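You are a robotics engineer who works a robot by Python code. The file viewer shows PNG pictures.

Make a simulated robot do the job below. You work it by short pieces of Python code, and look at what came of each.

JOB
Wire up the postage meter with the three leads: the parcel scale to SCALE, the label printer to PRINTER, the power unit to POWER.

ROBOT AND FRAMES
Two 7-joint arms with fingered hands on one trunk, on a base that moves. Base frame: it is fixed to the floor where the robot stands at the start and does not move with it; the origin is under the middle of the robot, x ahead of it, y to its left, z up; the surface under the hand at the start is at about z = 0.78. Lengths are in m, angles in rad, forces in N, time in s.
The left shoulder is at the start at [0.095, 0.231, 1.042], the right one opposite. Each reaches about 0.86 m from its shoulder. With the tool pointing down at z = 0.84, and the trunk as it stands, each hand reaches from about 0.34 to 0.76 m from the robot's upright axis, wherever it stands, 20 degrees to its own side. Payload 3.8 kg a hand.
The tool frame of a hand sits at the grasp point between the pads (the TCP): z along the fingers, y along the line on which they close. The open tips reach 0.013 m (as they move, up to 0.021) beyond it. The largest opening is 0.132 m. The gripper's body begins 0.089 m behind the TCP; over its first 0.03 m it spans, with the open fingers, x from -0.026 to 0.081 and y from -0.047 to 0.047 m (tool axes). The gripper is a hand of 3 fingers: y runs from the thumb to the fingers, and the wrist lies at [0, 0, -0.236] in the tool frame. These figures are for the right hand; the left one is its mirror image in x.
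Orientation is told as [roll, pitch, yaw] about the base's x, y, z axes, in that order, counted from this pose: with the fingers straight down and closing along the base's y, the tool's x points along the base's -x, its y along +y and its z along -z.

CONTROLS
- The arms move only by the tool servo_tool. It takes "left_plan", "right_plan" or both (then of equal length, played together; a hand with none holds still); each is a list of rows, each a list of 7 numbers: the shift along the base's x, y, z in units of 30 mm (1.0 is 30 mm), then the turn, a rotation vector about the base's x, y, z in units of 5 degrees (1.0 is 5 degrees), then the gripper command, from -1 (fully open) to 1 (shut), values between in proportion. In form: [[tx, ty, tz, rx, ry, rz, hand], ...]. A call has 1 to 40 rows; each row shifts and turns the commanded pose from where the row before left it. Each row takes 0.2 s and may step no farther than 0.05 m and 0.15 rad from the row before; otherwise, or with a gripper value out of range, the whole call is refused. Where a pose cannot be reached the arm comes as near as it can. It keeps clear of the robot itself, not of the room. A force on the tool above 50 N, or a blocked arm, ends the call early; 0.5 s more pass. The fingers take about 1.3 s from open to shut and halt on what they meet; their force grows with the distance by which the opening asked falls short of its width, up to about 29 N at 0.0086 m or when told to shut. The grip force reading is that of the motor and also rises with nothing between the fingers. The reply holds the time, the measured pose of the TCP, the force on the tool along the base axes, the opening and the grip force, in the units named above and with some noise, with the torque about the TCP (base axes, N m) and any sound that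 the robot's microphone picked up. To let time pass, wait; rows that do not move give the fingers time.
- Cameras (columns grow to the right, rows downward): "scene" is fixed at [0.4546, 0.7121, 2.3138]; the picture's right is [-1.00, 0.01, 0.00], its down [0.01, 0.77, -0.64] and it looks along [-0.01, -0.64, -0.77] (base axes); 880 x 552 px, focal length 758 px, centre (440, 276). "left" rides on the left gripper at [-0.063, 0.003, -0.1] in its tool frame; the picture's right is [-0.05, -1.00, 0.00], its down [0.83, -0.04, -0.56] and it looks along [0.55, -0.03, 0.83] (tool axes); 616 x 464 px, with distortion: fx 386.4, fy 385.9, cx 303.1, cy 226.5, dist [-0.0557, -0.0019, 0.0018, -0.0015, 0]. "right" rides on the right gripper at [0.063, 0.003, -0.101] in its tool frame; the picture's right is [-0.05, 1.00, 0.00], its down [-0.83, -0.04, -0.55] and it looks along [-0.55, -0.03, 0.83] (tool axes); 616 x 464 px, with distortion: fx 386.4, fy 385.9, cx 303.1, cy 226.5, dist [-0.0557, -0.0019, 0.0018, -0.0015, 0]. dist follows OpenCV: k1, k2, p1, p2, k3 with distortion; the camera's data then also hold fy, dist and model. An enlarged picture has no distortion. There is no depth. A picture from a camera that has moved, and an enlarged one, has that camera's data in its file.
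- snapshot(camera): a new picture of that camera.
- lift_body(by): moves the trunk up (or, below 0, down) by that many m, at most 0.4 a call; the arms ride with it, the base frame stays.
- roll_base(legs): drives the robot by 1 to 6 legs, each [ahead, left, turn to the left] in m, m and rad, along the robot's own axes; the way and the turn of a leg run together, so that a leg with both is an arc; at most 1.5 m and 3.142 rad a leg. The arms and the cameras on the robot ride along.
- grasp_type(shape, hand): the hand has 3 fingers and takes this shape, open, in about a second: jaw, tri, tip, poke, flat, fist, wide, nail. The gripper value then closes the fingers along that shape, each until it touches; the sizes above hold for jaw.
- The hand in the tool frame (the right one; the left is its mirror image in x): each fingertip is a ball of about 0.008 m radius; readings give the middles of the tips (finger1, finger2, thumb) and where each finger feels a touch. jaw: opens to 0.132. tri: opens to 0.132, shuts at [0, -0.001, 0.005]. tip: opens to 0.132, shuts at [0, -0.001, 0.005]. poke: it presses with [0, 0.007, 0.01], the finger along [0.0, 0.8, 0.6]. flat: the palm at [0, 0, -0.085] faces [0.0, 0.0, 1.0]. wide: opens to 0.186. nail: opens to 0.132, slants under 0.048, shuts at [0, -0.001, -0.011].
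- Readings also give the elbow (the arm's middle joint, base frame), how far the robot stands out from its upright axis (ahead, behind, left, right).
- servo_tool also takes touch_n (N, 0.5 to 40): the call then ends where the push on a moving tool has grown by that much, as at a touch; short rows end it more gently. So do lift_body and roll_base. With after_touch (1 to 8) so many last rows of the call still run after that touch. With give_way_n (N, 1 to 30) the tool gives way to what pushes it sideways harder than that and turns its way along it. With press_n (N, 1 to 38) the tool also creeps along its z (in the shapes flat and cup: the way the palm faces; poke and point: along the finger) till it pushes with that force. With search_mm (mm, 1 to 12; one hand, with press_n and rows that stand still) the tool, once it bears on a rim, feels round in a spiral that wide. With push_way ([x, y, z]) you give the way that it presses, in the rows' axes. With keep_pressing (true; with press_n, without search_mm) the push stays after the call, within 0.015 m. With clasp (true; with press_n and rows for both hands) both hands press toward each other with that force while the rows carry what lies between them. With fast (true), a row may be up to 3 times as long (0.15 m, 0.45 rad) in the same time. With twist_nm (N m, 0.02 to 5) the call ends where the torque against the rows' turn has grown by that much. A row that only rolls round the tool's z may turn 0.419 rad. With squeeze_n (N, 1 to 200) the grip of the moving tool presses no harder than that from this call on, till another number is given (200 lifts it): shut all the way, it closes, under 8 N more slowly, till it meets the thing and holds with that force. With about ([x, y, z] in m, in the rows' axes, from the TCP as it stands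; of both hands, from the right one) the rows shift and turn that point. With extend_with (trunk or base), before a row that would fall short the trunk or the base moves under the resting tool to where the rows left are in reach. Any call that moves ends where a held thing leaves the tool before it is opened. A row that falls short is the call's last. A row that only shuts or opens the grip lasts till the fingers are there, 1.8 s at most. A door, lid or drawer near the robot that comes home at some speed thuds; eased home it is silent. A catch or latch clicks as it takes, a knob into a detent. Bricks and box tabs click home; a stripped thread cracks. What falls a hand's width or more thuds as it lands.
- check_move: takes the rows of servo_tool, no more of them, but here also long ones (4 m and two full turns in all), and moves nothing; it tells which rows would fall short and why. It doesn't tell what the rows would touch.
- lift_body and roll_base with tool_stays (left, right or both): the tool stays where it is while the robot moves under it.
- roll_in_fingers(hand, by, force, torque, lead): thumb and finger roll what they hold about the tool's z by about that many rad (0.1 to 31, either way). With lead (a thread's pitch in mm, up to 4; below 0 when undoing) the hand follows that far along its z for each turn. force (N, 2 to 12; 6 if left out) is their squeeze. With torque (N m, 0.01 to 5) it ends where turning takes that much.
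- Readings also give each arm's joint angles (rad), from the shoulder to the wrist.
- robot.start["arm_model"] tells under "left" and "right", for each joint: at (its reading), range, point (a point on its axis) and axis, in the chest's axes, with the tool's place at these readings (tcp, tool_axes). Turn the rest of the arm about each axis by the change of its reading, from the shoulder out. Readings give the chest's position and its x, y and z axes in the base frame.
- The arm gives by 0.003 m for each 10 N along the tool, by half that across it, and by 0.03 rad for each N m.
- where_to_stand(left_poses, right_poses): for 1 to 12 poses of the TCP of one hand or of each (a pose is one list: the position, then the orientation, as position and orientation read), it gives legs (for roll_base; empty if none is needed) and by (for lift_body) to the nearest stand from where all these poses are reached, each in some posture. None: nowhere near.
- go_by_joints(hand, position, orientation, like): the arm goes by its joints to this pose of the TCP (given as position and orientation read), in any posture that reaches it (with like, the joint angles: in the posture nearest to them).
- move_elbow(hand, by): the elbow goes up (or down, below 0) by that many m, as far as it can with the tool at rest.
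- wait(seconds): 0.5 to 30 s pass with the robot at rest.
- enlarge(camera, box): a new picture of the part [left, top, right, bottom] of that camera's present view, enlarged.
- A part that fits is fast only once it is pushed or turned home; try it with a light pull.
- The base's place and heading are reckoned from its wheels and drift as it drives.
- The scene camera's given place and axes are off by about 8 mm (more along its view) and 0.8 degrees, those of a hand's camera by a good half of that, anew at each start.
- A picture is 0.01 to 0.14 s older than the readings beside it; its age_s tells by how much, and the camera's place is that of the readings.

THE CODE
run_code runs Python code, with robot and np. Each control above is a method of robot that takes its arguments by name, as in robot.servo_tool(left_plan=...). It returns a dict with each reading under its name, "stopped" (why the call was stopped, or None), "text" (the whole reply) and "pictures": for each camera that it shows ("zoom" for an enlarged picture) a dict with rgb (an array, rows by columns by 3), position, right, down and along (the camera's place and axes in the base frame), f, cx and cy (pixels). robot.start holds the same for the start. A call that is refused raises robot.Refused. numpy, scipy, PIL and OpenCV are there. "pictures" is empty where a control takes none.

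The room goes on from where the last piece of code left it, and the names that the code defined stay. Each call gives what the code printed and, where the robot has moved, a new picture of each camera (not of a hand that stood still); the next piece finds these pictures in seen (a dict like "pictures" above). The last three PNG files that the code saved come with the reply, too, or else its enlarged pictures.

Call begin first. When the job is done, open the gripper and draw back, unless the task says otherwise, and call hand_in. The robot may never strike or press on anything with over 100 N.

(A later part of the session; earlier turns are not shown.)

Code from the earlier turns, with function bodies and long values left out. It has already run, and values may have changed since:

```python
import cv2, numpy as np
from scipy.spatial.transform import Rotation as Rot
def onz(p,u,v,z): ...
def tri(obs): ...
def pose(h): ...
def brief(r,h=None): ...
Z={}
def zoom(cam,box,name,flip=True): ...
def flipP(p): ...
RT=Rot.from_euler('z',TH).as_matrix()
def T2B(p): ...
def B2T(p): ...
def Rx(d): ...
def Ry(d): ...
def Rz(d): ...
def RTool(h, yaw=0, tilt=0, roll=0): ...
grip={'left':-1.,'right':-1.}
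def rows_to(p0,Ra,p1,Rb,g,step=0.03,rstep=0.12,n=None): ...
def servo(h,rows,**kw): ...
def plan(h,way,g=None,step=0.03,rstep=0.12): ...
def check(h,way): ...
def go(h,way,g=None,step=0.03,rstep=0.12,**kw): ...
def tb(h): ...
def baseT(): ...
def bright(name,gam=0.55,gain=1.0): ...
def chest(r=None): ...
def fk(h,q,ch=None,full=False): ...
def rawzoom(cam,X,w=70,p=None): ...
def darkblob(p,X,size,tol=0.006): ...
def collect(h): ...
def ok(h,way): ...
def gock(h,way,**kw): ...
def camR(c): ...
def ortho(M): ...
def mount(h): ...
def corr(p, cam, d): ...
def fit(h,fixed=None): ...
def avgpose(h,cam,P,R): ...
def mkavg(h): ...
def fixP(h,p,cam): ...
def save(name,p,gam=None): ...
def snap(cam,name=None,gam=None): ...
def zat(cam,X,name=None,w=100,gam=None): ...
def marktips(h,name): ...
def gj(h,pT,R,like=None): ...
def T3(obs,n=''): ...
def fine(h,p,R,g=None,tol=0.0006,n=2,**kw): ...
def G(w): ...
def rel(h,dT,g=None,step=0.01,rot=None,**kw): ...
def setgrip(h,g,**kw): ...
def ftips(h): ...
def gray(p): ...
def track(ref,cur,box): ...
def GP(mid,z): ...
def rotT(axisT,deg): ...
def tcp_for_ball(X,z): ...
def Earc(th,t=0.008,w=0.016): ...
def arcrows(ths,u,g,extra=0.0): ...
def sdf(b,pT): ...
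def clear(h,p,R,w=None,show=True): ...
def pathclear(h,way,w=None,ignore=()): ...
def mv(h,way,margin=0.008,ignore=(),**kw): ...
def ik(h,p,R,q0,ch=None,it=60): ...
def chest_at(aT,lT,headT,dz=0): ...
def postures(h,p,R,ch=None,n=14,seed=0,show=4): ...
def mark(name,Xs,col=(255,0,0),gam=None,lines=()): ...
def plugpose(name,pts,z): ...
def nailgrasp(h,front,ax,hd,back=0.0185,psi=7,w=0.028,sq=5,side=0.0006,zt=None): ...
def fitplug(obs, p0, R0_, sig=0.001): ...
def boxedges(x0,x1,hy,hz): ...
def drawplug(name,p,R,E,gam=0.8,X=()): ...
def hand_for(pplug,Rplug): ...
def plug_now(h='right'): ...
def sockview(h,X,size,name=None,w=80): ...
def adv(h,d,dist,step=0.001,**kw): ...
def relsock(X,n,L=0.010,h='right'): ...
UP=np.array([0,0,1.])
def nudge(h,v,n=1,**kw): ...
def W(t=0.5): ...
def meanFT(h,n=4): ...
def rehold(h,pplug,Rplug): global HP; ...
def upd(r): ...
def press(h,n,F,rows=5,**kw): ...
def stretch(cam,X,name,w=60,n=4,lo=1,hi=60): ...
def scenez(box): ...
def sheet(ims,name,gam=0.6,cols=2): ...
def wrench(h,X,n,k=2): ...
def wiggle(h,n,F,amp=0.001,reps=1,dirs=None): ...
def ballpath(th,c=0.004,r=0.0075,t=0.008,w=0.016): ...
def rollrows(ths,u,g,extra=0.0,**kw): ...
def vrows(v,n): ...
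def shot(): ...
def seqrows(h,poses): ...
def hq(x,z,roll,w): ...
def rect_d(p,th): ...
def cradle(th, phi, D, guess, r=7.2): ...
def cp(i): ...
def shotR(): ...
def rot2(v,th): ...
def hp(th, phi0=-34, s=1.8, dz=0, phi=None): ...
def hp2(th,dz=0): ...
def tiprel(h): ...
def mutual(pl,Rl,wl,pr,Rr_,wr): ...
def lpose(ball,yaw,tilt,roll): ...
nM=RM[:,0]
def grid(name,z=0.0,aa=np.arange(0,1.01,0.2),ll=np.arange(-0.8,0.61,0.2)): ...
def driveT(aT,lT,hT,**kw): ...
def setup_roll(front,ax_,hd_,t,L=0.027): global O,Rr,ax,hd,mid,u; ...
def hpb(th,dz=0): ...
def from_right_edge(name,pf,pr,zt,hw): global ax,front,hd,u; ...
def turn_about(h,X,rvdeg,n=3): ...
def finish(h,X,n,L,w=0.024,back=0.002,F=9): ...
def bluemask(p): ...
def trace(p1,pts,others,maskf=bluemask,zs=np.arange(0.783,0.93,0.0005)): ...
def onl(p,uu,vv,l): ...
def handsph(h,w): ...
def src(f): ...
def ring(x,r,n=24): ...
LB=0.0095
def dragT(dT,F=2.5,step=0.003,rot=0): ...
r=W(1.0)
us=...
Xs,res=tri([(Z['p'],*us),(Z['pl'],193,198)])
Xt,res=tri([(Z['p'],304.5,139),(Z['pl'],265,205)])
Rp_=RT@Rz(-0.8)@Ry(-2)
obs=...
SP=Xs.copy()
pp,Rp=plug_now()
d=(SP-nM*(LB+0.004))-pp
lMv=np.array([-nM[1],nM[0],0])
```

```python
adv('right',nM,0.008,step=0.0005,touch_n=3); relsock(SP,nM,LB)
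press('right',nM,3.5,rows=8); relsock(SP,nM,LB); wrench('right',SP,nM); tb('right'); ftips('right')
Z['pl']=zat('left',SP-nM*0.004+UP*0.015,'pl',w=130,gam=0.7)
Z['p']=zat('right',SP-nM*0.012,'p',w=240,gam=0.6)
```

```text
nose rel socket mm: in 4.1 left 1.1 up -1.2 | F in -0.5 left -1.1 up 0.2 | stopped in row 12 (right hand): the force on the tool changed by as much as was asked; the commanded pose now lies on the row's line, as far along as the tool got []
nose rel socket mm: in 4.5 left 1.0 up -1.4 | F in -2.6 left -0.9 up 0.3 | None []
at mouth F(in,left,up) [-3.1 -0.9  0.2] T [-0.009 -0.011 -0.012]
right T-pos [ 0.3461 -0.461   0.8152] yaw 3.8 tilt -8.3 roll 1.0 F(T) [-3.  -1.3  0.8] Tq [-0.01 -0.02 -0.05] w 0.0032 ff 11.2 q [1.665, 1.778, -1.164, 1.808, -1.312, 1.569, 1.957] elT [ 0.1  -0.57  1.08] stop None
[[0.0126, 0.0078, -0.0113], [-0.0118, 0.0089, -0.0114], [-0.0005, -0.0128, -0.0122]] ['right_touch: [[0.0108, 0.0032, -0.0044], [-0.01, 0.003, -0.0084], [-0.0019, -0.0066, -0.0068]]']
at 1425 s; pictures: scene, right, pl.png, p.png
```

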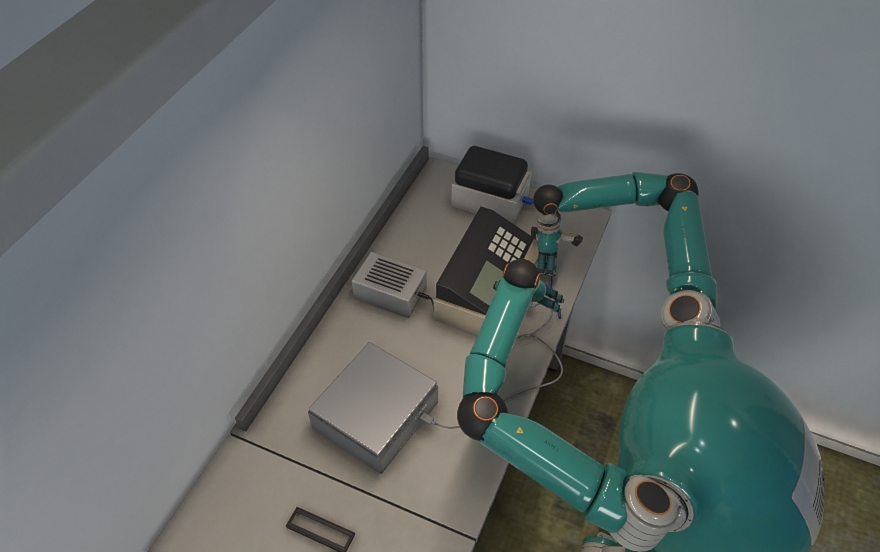

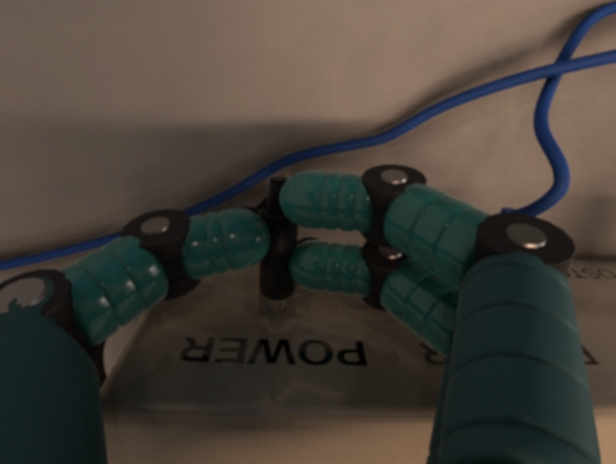

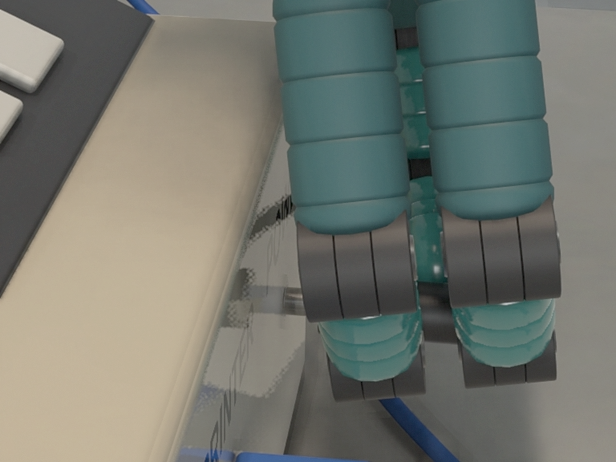

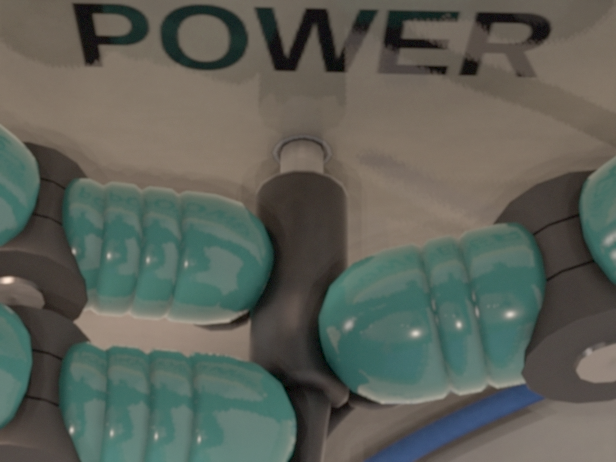

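```python
nudge('right',-lMv*0.0003-UP*0.0001)
press('right',nM,6.5,rows=8); relsock(SP,nM,LB); wrench('right',SP,nM); tb('right'); ftips('right')
Z['pl']=zat('left',SP-nM*0.014+UP*0.008,'pl',w=100,gam=0.7)
Z['p']=zat('right',SP-nM*0.018,'p',w=240,gam=0.6)
```

```text
nose rel socket mm: in 6.1 left 1.3 up -0.1 | F in -5.0 left -0.2 up 0.2 | None []
at mouth F(in,left,up) [-5.9  0.   0.6] T [0.021 0.01  0.003]
right T-pos [ 0.3476 -0.4608  0.8165] yaw 3.8 tilt -8.4 roll 1.0 F(T) [-4.7  0.2  0.3] Tq [ 0.01 -0.04  0.01] w 0.0032 ff 11.2 q [1.665, 1.772, -1.164, 1.798, -1.314, 1.573, 1.951] elT [ 0.1  -0.57  1.08] stop None
[[0.0126, 0.0078, -0.0113], [-0.0118, 0.0089, -0.0114], [-0.0005, -0.0128, -0.0122]] ['right_touch: [[0.0096, 0.0038, -0.0045], [-0.0113, 0.0041, -0.0079], [-0.0028, -0.0067, -0.0067]]']
at 1428 s; pictures: scene, pl.png, p.png
```

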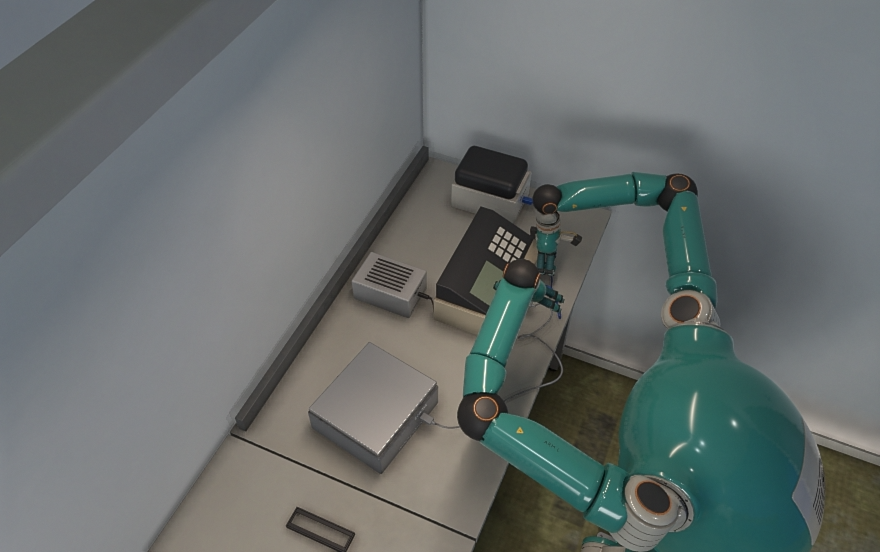

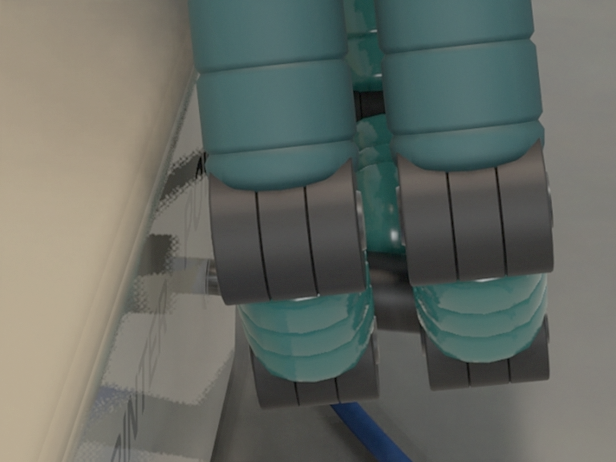

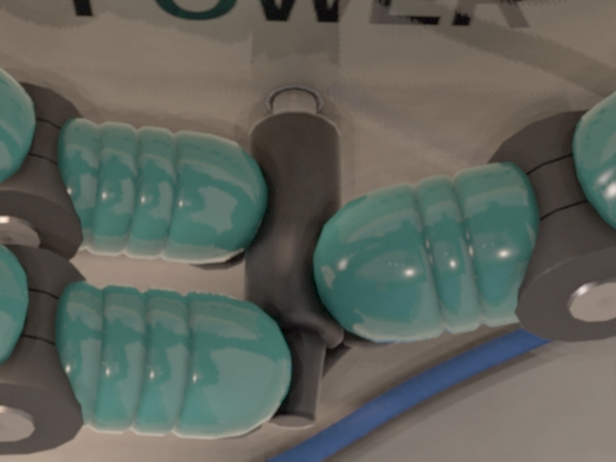

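```python
P,R=pose('right'); Xg=P+R@np.array([-0.004,-0.002,-0.004])
rv=-lMv*3.0   # fingers lean ahead
print(B2T(Rot.from_rotvec(np.radians(rv)).as_matrix()@R[:,2]),B2T(R[:,2]))
rows=[[0,0,0]+list(rv/5/6)+[1]]*6
servo('right',rows,press_n=6,push_way=[float(x) for x in nM],about=[float(x) for x in Xg-P]); relsock(SP,nM,LB); wrench('right',SP,nM); tb('right'); ftips('right')
Z['pl']=zat('left',SP-nM*0.014+UP*0.008,'pl',w=100,gam=0.7)
Z['p']=zat('right',SP-nM*0.018,'p',w=240,gam=0.6)
```

```text
[-0.0943  0.0065 -0.9955] [-0.1463  0.0072 -0.9892]
nose rel socket mm: in 5.8 left -0.6 up -0.3 | F in -5.8 left -0.3 up -1.6 | None []
at mouth F(in,left,up) [-5.2 -0.3 -0.8] T [ 0.024  0.017 -0.001]
right T-pos [ 0.3477 -0.4629  0.8149] yaw 4.0 tilt -5.7 roll 0.7 F(T) [-5.6  0.5 -1.4] Tq [ 0.01 -0.03  0.01] w 0.0033 ff 10.7 q [1.653, 1.803, -1.159, 1.838, -1.326, 1.518, 1.957] elT [ 0.1  -0.57  1.09] stop None
[[0.0126, 0.0078, -0.0113], [-0.0118, 0.0089, -0.0114], [-0.0005, -0.0128, -0.0122]] ['right_touch: [[0.0097, 0.0033, -0.0043], [-0.0105, 0.0039, -0.0084], [-0.0018, -0.0067, -0.0074]]']
at 1431 s; pictures: scene, pl.png, p.png
```

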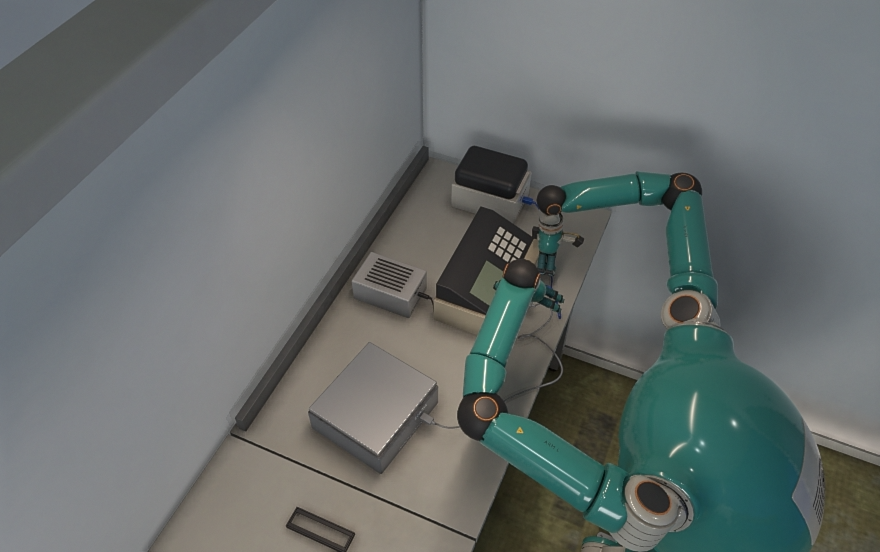

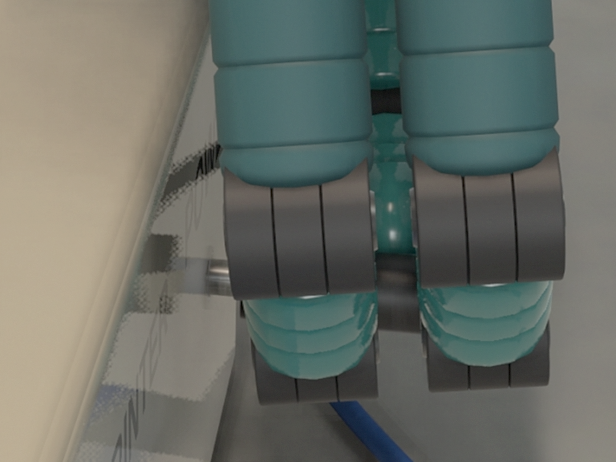

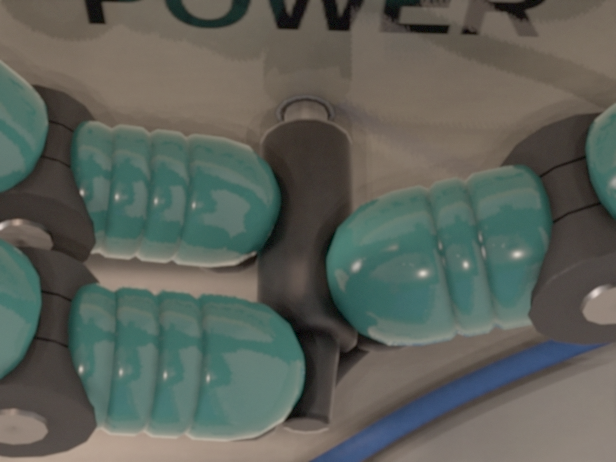

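```python
nudge('right',-UP*0.0002)
servo('right',[[0,0,0,0,0,0,1]]*2,squeeze_n=14); ftips('right')
press('right',nM,9,rows=8); relsock(SP,nM,LB); wrench('right',SP,nM); tb('right'); ftips('right')
Z['pl']=zat('left',SP-nM*0.014+UP*0.008,'pl',w=100,gam=0.7)
Z['p']=zat('right',SP-nM*0.018,'p',w=240,gam=0.6)
```

```text
[[0.0126, 0.0078, -0.0113], [-0.0118, 0.0089, -0.0114], [-0.0005, -0.0128, -0.0122]] ['right_touch: [[0.0098, 0.0024, -0.0034], [-0.0094, 0.004, -0.0069], [-0.0024, -0.0061, -0.0061]]']
nose rel socket mm: in 6.5 left 0.3 up 0.4 | F in -7.6 left -0.6 up 0.1 | None []
at mouth F(in,left,up) [-8.9 -0.6 -0.1] T [ 0.011  0.005 -0.034]
right T-pos [ 0.3485 -0.4619  0.8156] yaw 3.9 tilt -5.7 roll 0.7 F(T) [-8.6 -0.9 -0.8] Tq [ 0.02 -0.08 -0.07] w 0.0024 ff 13.7 q [1.653, 1.798, -1.159, 1.831, -1.328, 1.522, 1.957] elT [ 0.1  -0.57  1.09] stop None
[[0.0115, 0.008, -0.0095], [-0.0118, 0.0089, -0.0114], [-0.0005, -0.0128, -0.0122]] ['right_touch: [[0.0101, 0.0034, -0.0036], [-0.0104, 0.0045, -0.0078], [-0.0027, -0.0054, -0.0062]]']
at 1435 s; pictures: scene, pl.png, p.png
```

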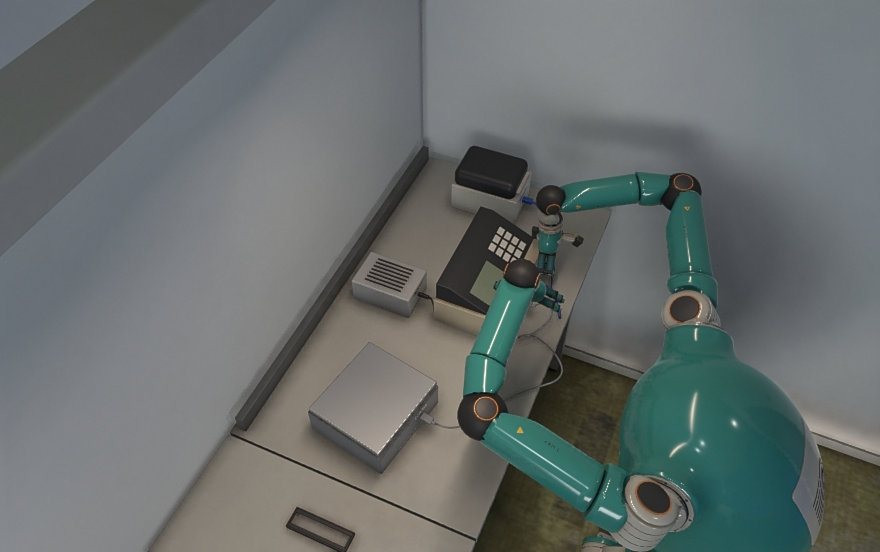

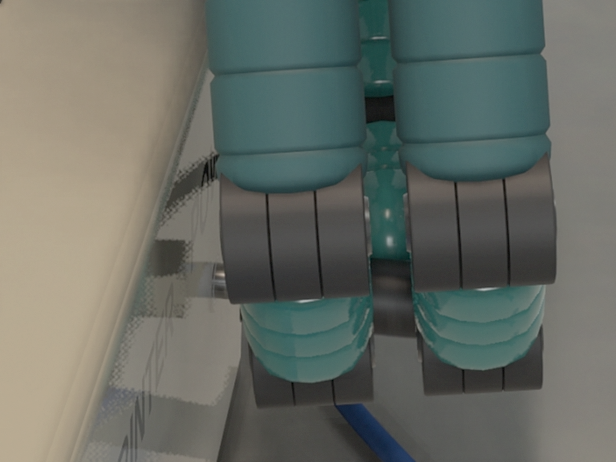

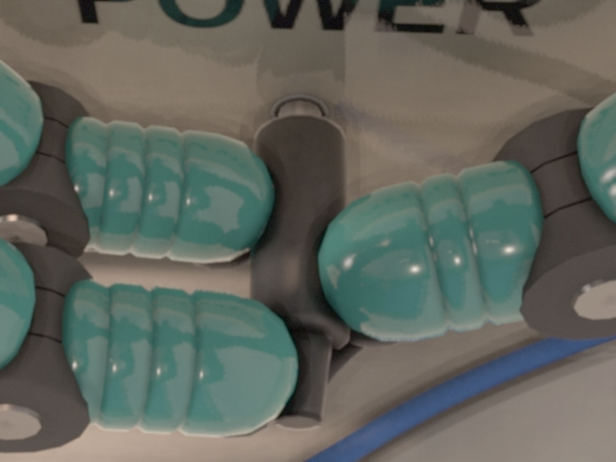

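```python
wiggle('right',nM,11.5,amp=0.0007,dirs=[lMv]); relsock(SP,nM,LB); wrench('right',SP,nM); tb('right'); ftips('right')
Z['pl']=zat('left',SP-nM*0.014+UP*0.008,'pl',w=100,gam=0.7)
Z['p']=zat('right',SP-nM*0.018,'p',w=240,gam=0.6)
```

```text
nose rel socket mm: in 10.7 left -0.8 up 1.3 | F in -8.0 left -0.2 up 1.3 | None []
at mouth F(in,left,up) [-8.  -1.2  0.9] T [-0.005  0.028  0.007]
right T-pos [ 0.3527 -0.463   0.8165] yaw 3.9 tilt -5.7 roll 0.7 F(T) [-7.8 -1.2  1. ] Tq [-0.   -0.07 -0.03] w 0.0023 ff 13.8 q [1.655, 1.791, -1.157, 1.82, -1.332, 1.525, 1.955] elT [ 0.1  -0.57  1.09] stop None
[[0.0115, 0.008, -0.0095], [-0.0118, 0.0089, -0.0114], [-0.0005, -0.0128, -0.0122]] ['right_touch: [[0.0094, 0.0028, -0.0037], [-0.0108, 0.0046, -0.0083], [-0.0026, -0.0053, -0.0057]]']
at 1438 s; pictures: scene, pl.png, p.png
```

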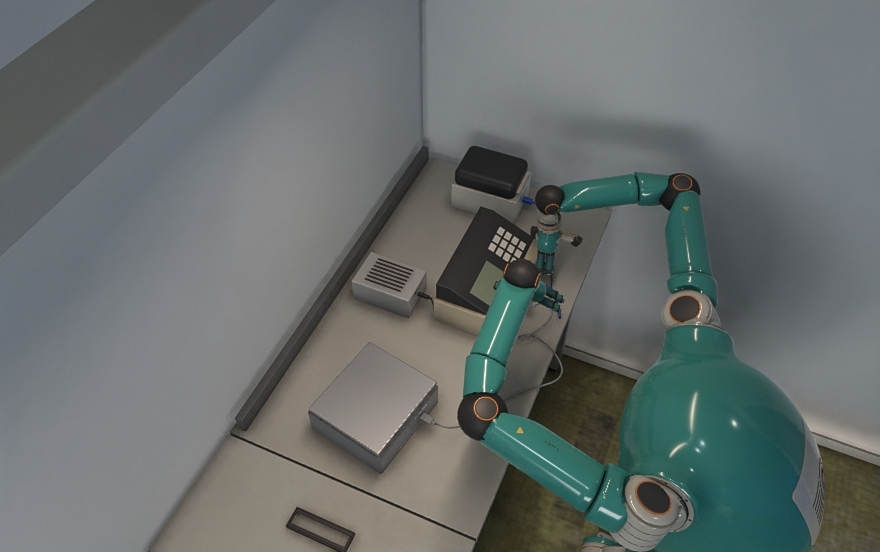

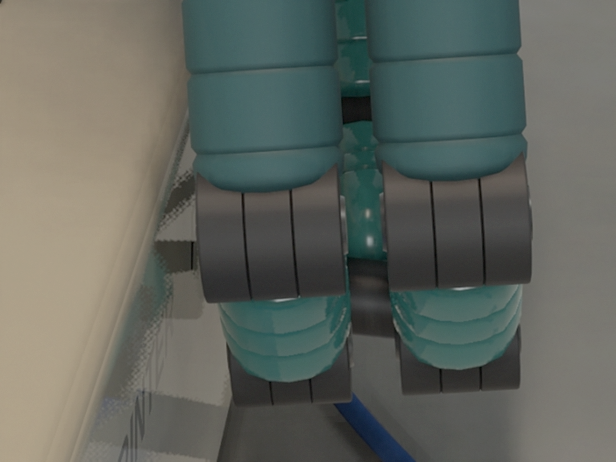

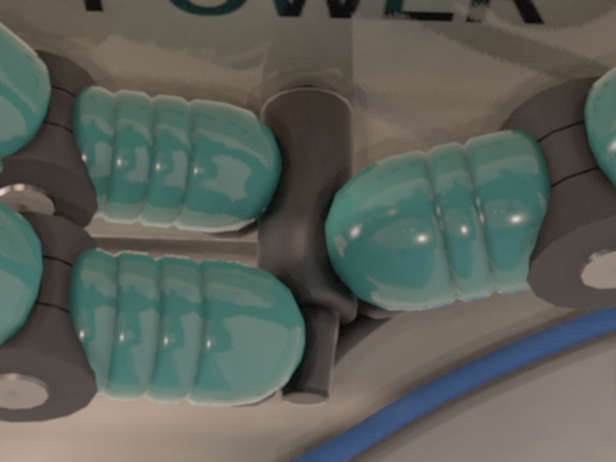

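```python
nudge('right',UP*0.0003-lMv*0.0003)
press('right',nM,11.5,rows=8); relsock(SP,nM,LB); wrench('right',SP,nM); ftips('right')
wiggle('right',nM,11.5,amp=0.0008); relsock(SP,nM,LB); wrench('right',SP,nM); tb('right'); ftips('right')
Z['pl']=zat('left',SP-nM*0.010+UP*0.008,'pl',w=80,gam=0.7)
Z['p']=zat('right',SP-nM*0.004,'p',w=120,gam=0.6)
```

```text
>> ['heard: snap']
nose rel socket mm: in 12.0 left -0.8 up -0.5 | F in -9.0 left -0.3 up 0.8 | None ['heard: snap']
at mouth F(in,left,up) [-10.1  -1.2   1.7] T [-0.017  0.073  0.002]
[[0.0115, 0.008, -0.0095], [-0.012, 0.0096, -0.0098], [-0.0005, -0.0128, -0.0122]] ['right_touch: [[0.0091, 0.0033, -0.0037], [-0.0111, 0.0046, -0.0078], [-0.0019, -0.0061, -0.0061]]']
nose rel socket mm: in 12.4 left -0.8 up -0.3 | F in -13.1 left -0.7 up 1.9 | None []
at mouth F(in,left,up) [-12.9  -0.2   2. ] T [-0.008  0.069 -0.021]
right T-pos [ 0.3543 -0.4631  0.8149] yaw 3.8 tilt -5.7 roll 0.7 F(T) [-12.4   0.3   1.8] Tq [-0.01 -0.08 -0.02] w 0.0022 ff 14.1 q [1.655, 1.778, -1.152, 1.805, -1.333, 1.534, 1.95] elT [ 0.1  -0.57  1.08] stop None
[[0.0115, 0.008, -0.0095], [-0.012, 0.0096, -0.0098], [-0.0005, -0.0128, -0.0122]] ['right_touch: [[0.0094, 0.0028, -0.0036], [-0.0094, 0.0038, -0.007], [-0.0023, -0.0058, -0.0058]]']
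at 1445 s; pictures: scene, pl.png, p.png
```

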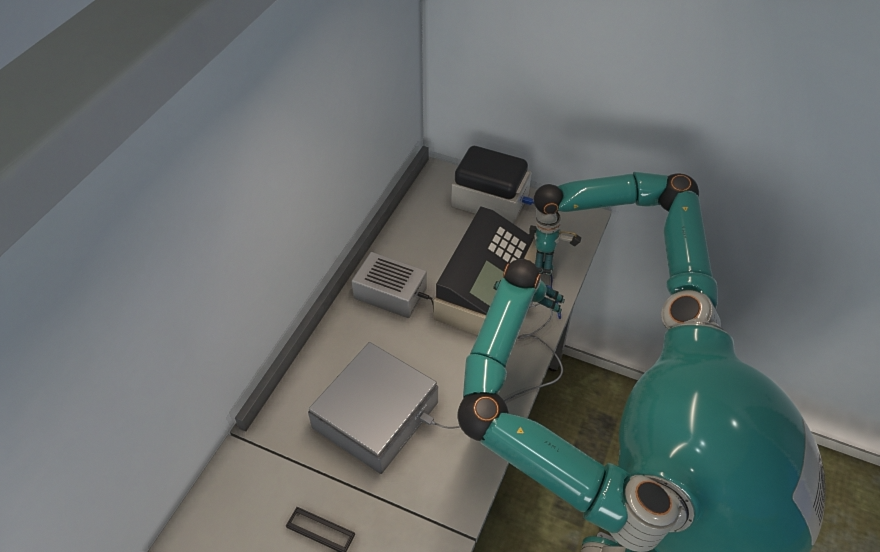

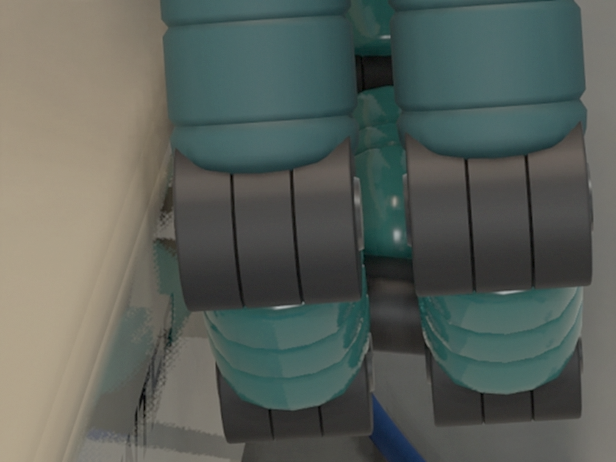

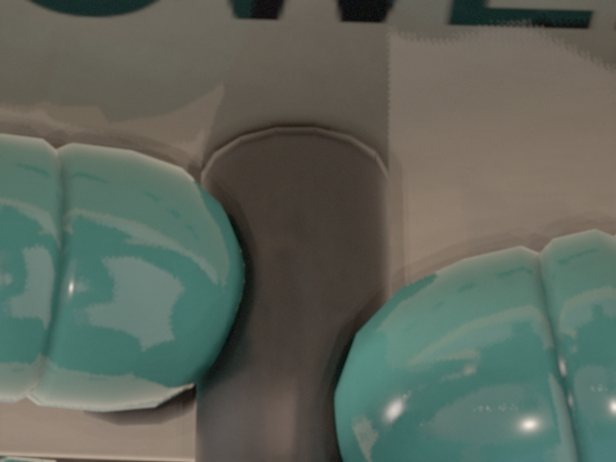

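```python
finish('right',SP,nM,LB,w=0.021,back=0.003,F=9)
Z['p']=zat('right',SP-nM*0.018,'p0',w=300,gam=0.6)
nudge('right',UP*0.02-nM*0.003,n=8,touch_n=2); tb('right'); ftips('right')
Z['pl']=zat('left',SP-nM*0.018,'pl',w=110,gam=0.7)
Z['p']=zat('right',SP-nM*0.018,'p',w=260,gam=0.6)
```

```text
nose rel socket mm: in 11.2 left -1.1 up 1.3 | F in 2.4 left -0.1 up -0.1 | None []
at mouth F(in,left,up) [ 2.4 -0.  -0.1] T [-0.02  -0.003 -0.009]
nose rel socket mm: in 12.3 left -0.5 up 0.7 | F in -7.6 left -0.5 up 1.0 | None []
at mouth F(in,left,up) [-2.3 -0.8  0.6] T [-0.011  0.028 -0.002]
right T-pos [ 0.3517 -0.4625  0.817 ] yaw 4.0 tilt -5.4 roll 0.7 F(T) [-0.5  0.6  0.5] Tq [ 0.03 -0.01 -0.01] w 0.0199 ff 0.1 q [1.641, 1.796, -1.141, 1.826, -1.33, 1.522, 1.953] elT [ 0.1  -0.57  1.08] stop None
[[0.0114, 0.0184, -0.0108], [-0.0118, 0.019, -0.0115], [-0.0006, -0.0189, -0.0126]] []
right T-pos [ 0.35   -0.4618  0.8375] yaw 4.0 tilt -5.4 roll 0.7 F(T) [-0.1  0.5  0.7] Tq [-0.04  0.01  0.01] w 0.0204 ff 0.0 q [1.667, 1.81, -1.112, 1.827, -1.309, 1.574, 1.955] elT [ 0.09 -0.57  1.09] stop None
[[0.0122, 0.0187, -0.0113], [-0.0118, 0.019, -0.0115], [-0.0006, -0.0189, -0.0126]] []
at 1457 s; pictures: scene, right, p0.png, pl.png, p.png
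```

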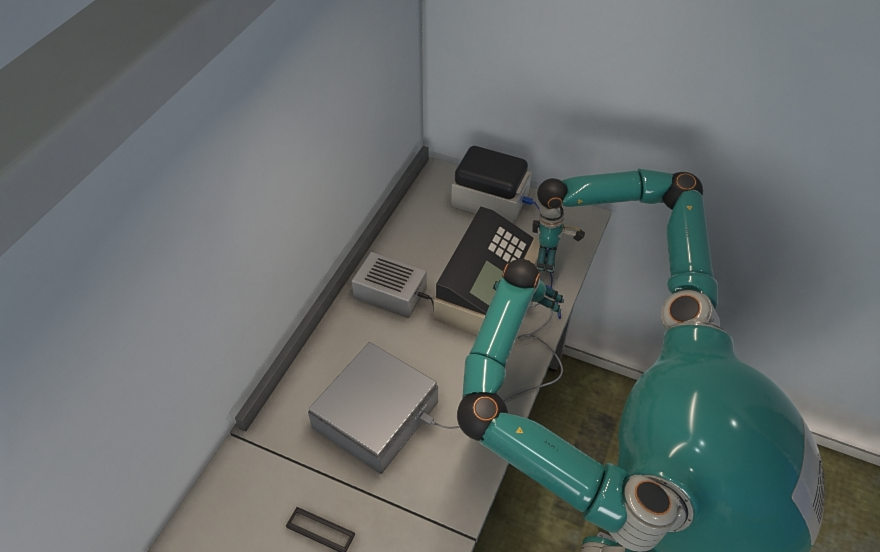

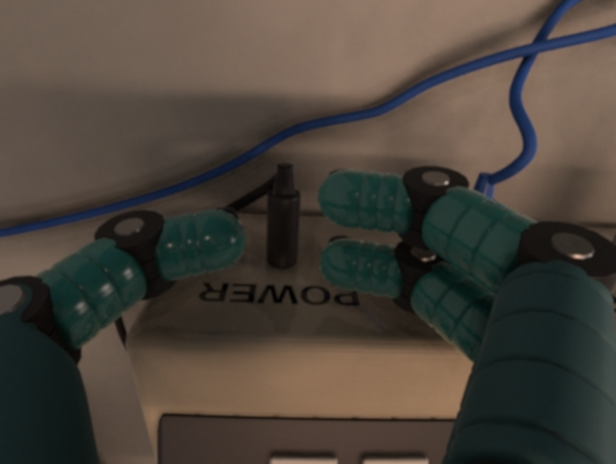

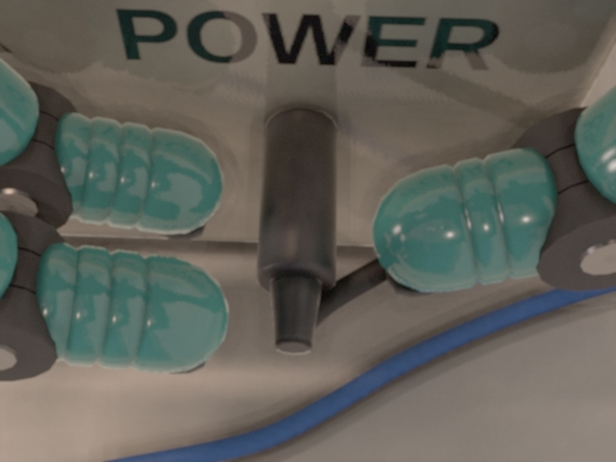

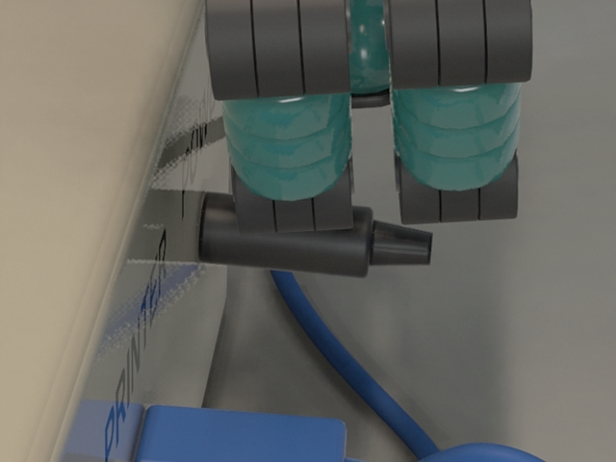

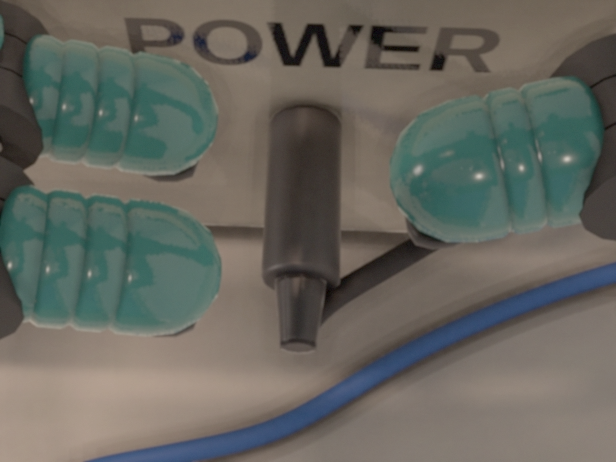

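```python
mv('right',[(T2B([0.335,-0.465,0.90]),RTool('right',3,0)),(T2B([0.31,-0.47,0.935]),RTool('right',3,15))],step=0.012,margin=0.0,touch_n=3)
mv('left',[(T2B([0.37,-0.10,0.99]),RTool('left',-90,35))],step=0.02,margin=0.012)
upd(robot.grasp_type(shape='jaw',hand='right')); grip['right']=-1
Z['r']=snap('right','r',0.7)
Z['p']=zat('right',T2B([0.36,-0.475,0.815]),'p',w=200,gam=0.6)
Z['p2']=zat('right',T2B([0.36,-0.39,0.82]),'p2',w=200,gam=0.6)
```

```text
right path [(0.0067, 'meter', 'mid'), (0.0416, 'meter2', 'prox'), (0.0421, 'table', 'tip')]
right T-pos [ 0.3094 -0.4693  0.9336] yaw 2.9 tilt 15.1 roll -0.1 F(T) [-0.3 -0.3  0.6] Tq [ 0.05 -0.01 -0.01] w 0.0204 ff 0.0 q [1.758, 2.244, -1.04, 2.129, -1.206, 1.339, 1.927] elT [-0.04 -0.57  1.14] stop None
left path [(0.0368, 'meter2', 'tip'), (0.0402, 'meter3', 'tip'), (0.0638, 'meter', 'tip')]
left T-pos [ 0.3711 -0.1     0.991 ] yaw -90.2 tilt 35.0 roll 0.3 F(T) [-0.1  0.4 -0.7] Tq [ 0.02 -0.02  0.03] w 0.1313 ff 0.1 q [2.129, 0.897, -0.976, 1.789, -1.264, 1.3, 1.433] elT [0.3  0.31 1.08] stop None
at 1465 s; pictures: scene, right, left, r.png, p.png, p2.png
```

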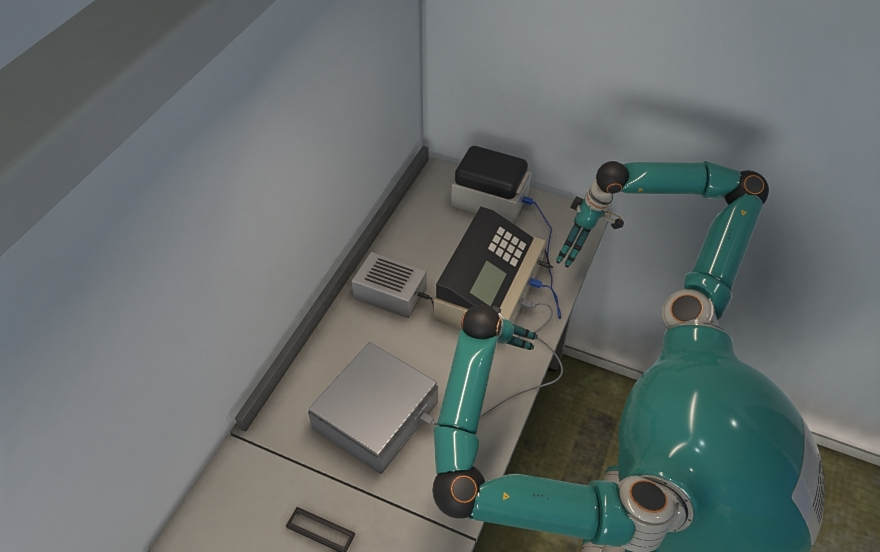

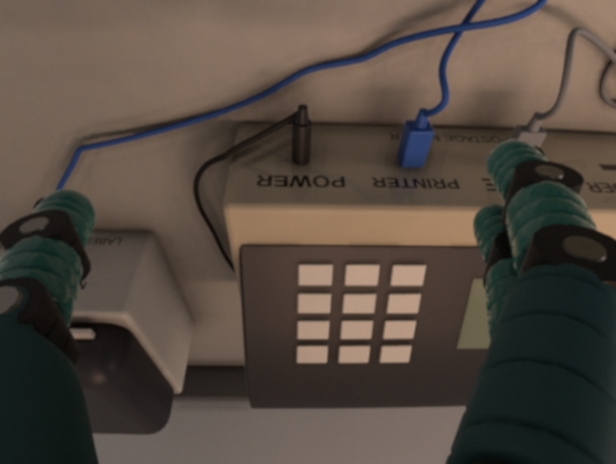

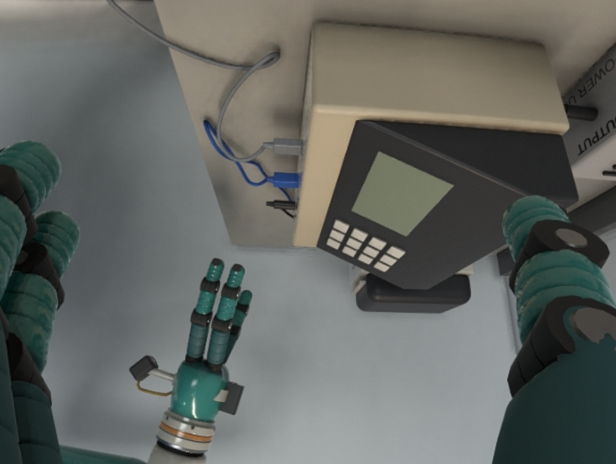

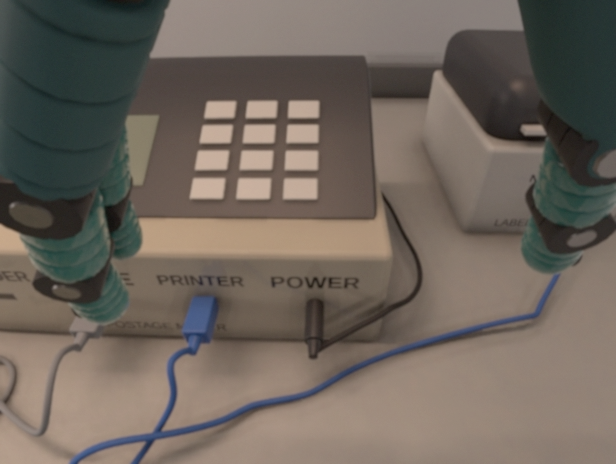

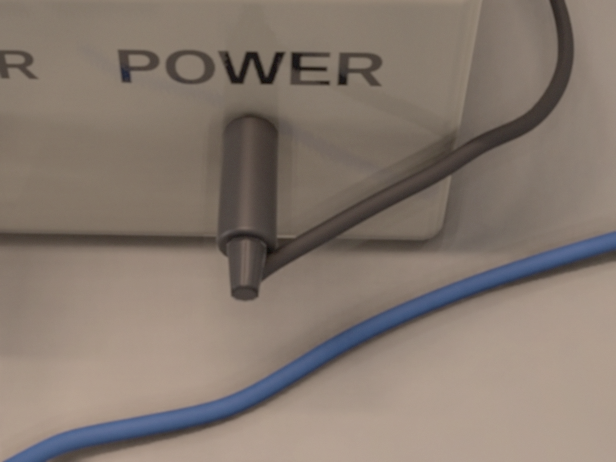

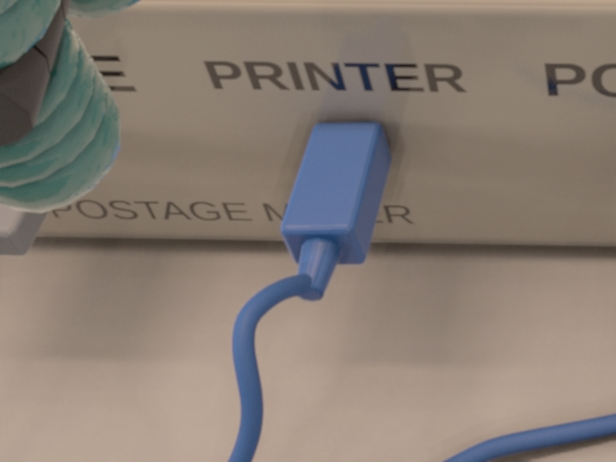

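```python
Z['a']=zat('left',T2B([0.365,-0.37,0.823]),'a',w=130,gam=0.7)
mv('right',[(T2B([0.40,-0.57,0.96]),RTool('right',-25,10))],step=0.02,margin=0.012)
Z['b']=zat('right',T2B([0.478,-0.668,0.83]),'b',w=200,gam=0.6)
mv('left',[(T2B([0.50,-0.04,0.99]),RTool('left',-70,30))],step=0.02,margin=0.012)
Z['c']=zat('left',T2B([0.61,-0.243,0.82]),'c',w=130,gam=0.7)
```

```text
right path [(0.0279, 'meter3', 'tip'), (0.0481, 'meter2', 'tip'), (0.0661, 'meter', 'tip')]
right T-pos [ 0.3982 -0.5706  0.96  ] yaw -25.1 tilt 9.7 roll 0.1 F(T) [0.4 0.5 0.2] Tq [-0.03  0.01 -0.03] w 0.1316 ff 0.0 q [1.712, 1.866, -0.883, 1.496, -1.422, 1.7, 2.14] elT [ 0.07 -0.57  1.11] stop None
left path [(0.1057, 'scale', 'tip'), (0.114, 'meter3', 'tip'), (0.1318, 'meter2', 'tip')]
left T-pos [ 0.4995 -0.0408  0.9896] yaw -69.8 tilt 30.0 roll -0.5 F(T) [-0.2  0.2 -0.2] Tq [-0.   -0.02 -0.03] w 0.1313 ff 0.0 q [2.175, 0.895, -1.054, 1.442, -1.358, 1.393, 1.44] elT [0.3  0.3  1.09] stop None
at 1469 s; pictures: scene, right, left, a.png, b.png, c.png
```

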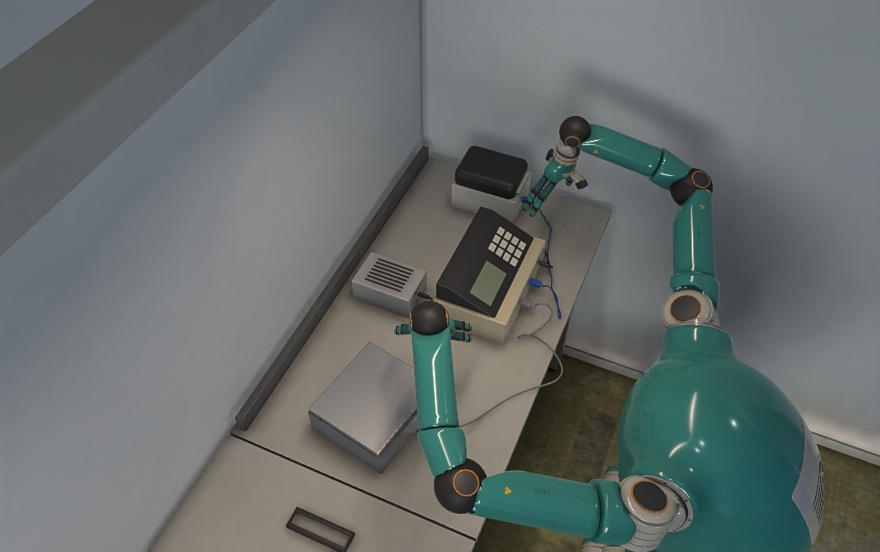

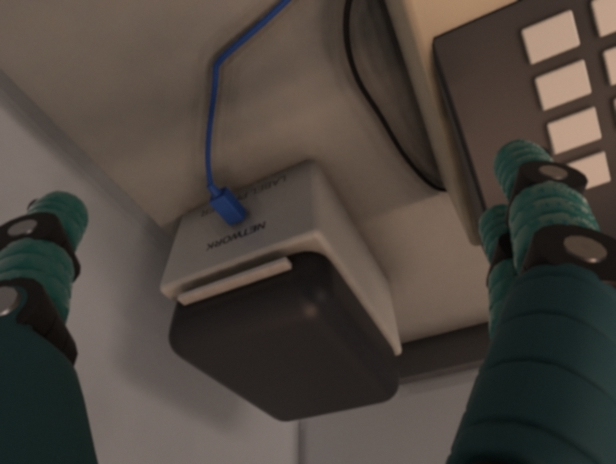

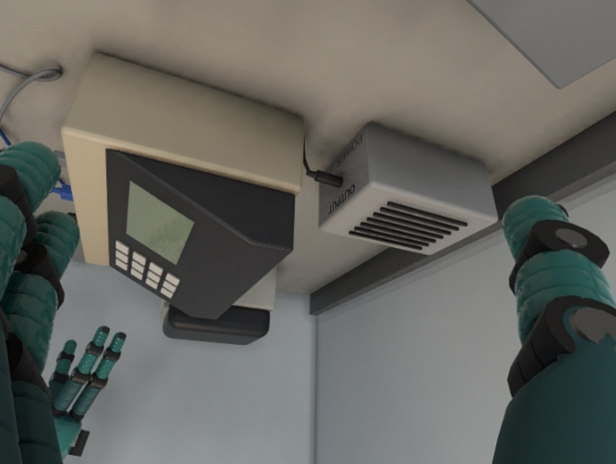

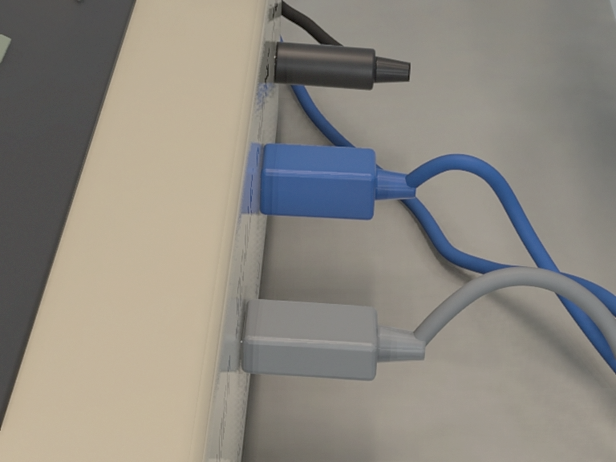

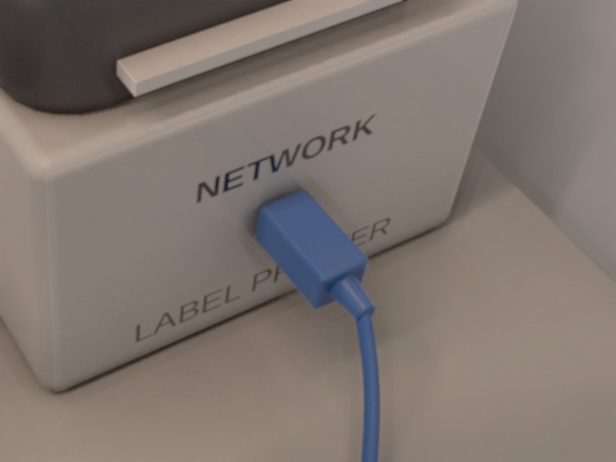

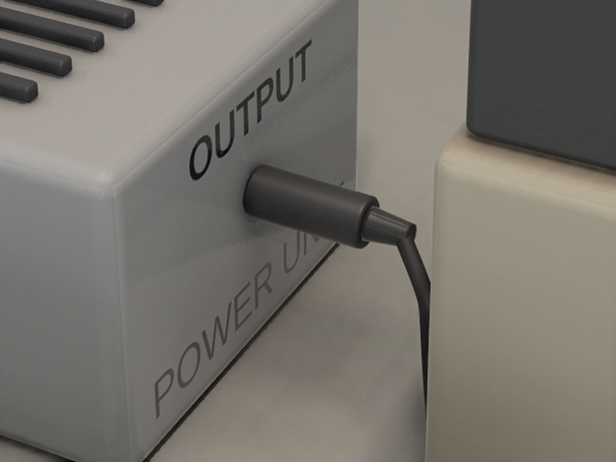

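```python
mv('left',[(T2B([0.40,0.10,0.98]),RTool('left',-15,10))],step=0.02,margin=0.015)
Z['a']=zat('left',T2B([0.475,0.11,0.82]),'a',w=220,gam=0.7)
mv('right',[(T2B([0.33,-0.47,0.99]),RTool('right',5,15)),(T2B([0.29,-0.37,0.99]),RTool('right',15,15))],step=0.02,margin=0.015)
Z['b']=zat('right',T2B([0.37,-0.35,0.825]),'b',w=330,gam=0.6)
```

```text
left path [(0.0959, 'scale', 'tip'), (0.1401, 'meter3', 'tip'), (0.1539, 'meter2', 'tip')]
left T-pos [0.3989 0.1001 0.9812] yaw -14.8 tilt 10.1 roll 0.6 F(T) [-0.6 -0.1 -0.9] Tq [ 0.03 -0.01  0.01] w 0.1313 ff 0.2 q [2.313, 1.194, -1.196, 1.885, -1.318, 1.7, 2.567] elT [0.25 0.37 1.14] stop None
right path [(0.0298, 'meter3', 'tip'), (0.0503, 'meter2', 'tip'), (0.0773, 'meter', 'tip')]
right T-pos [ 0.2923 -0.3705  0.9894] yaw 15.0 tilt 15.0 roll -0.3 F(T) [0.2 0.1 0. ] Tq [ 0.   -0.03 -0.02] w 0.1316 ff 0.0 q [1.88, 2.059, -0.792, 2.229, -1.103, 1.578, 2.077] elT [ 0.01 -0.57  1.13] stop None
at 1474 s; pictures: scene, right, left, a.png, b.png
```

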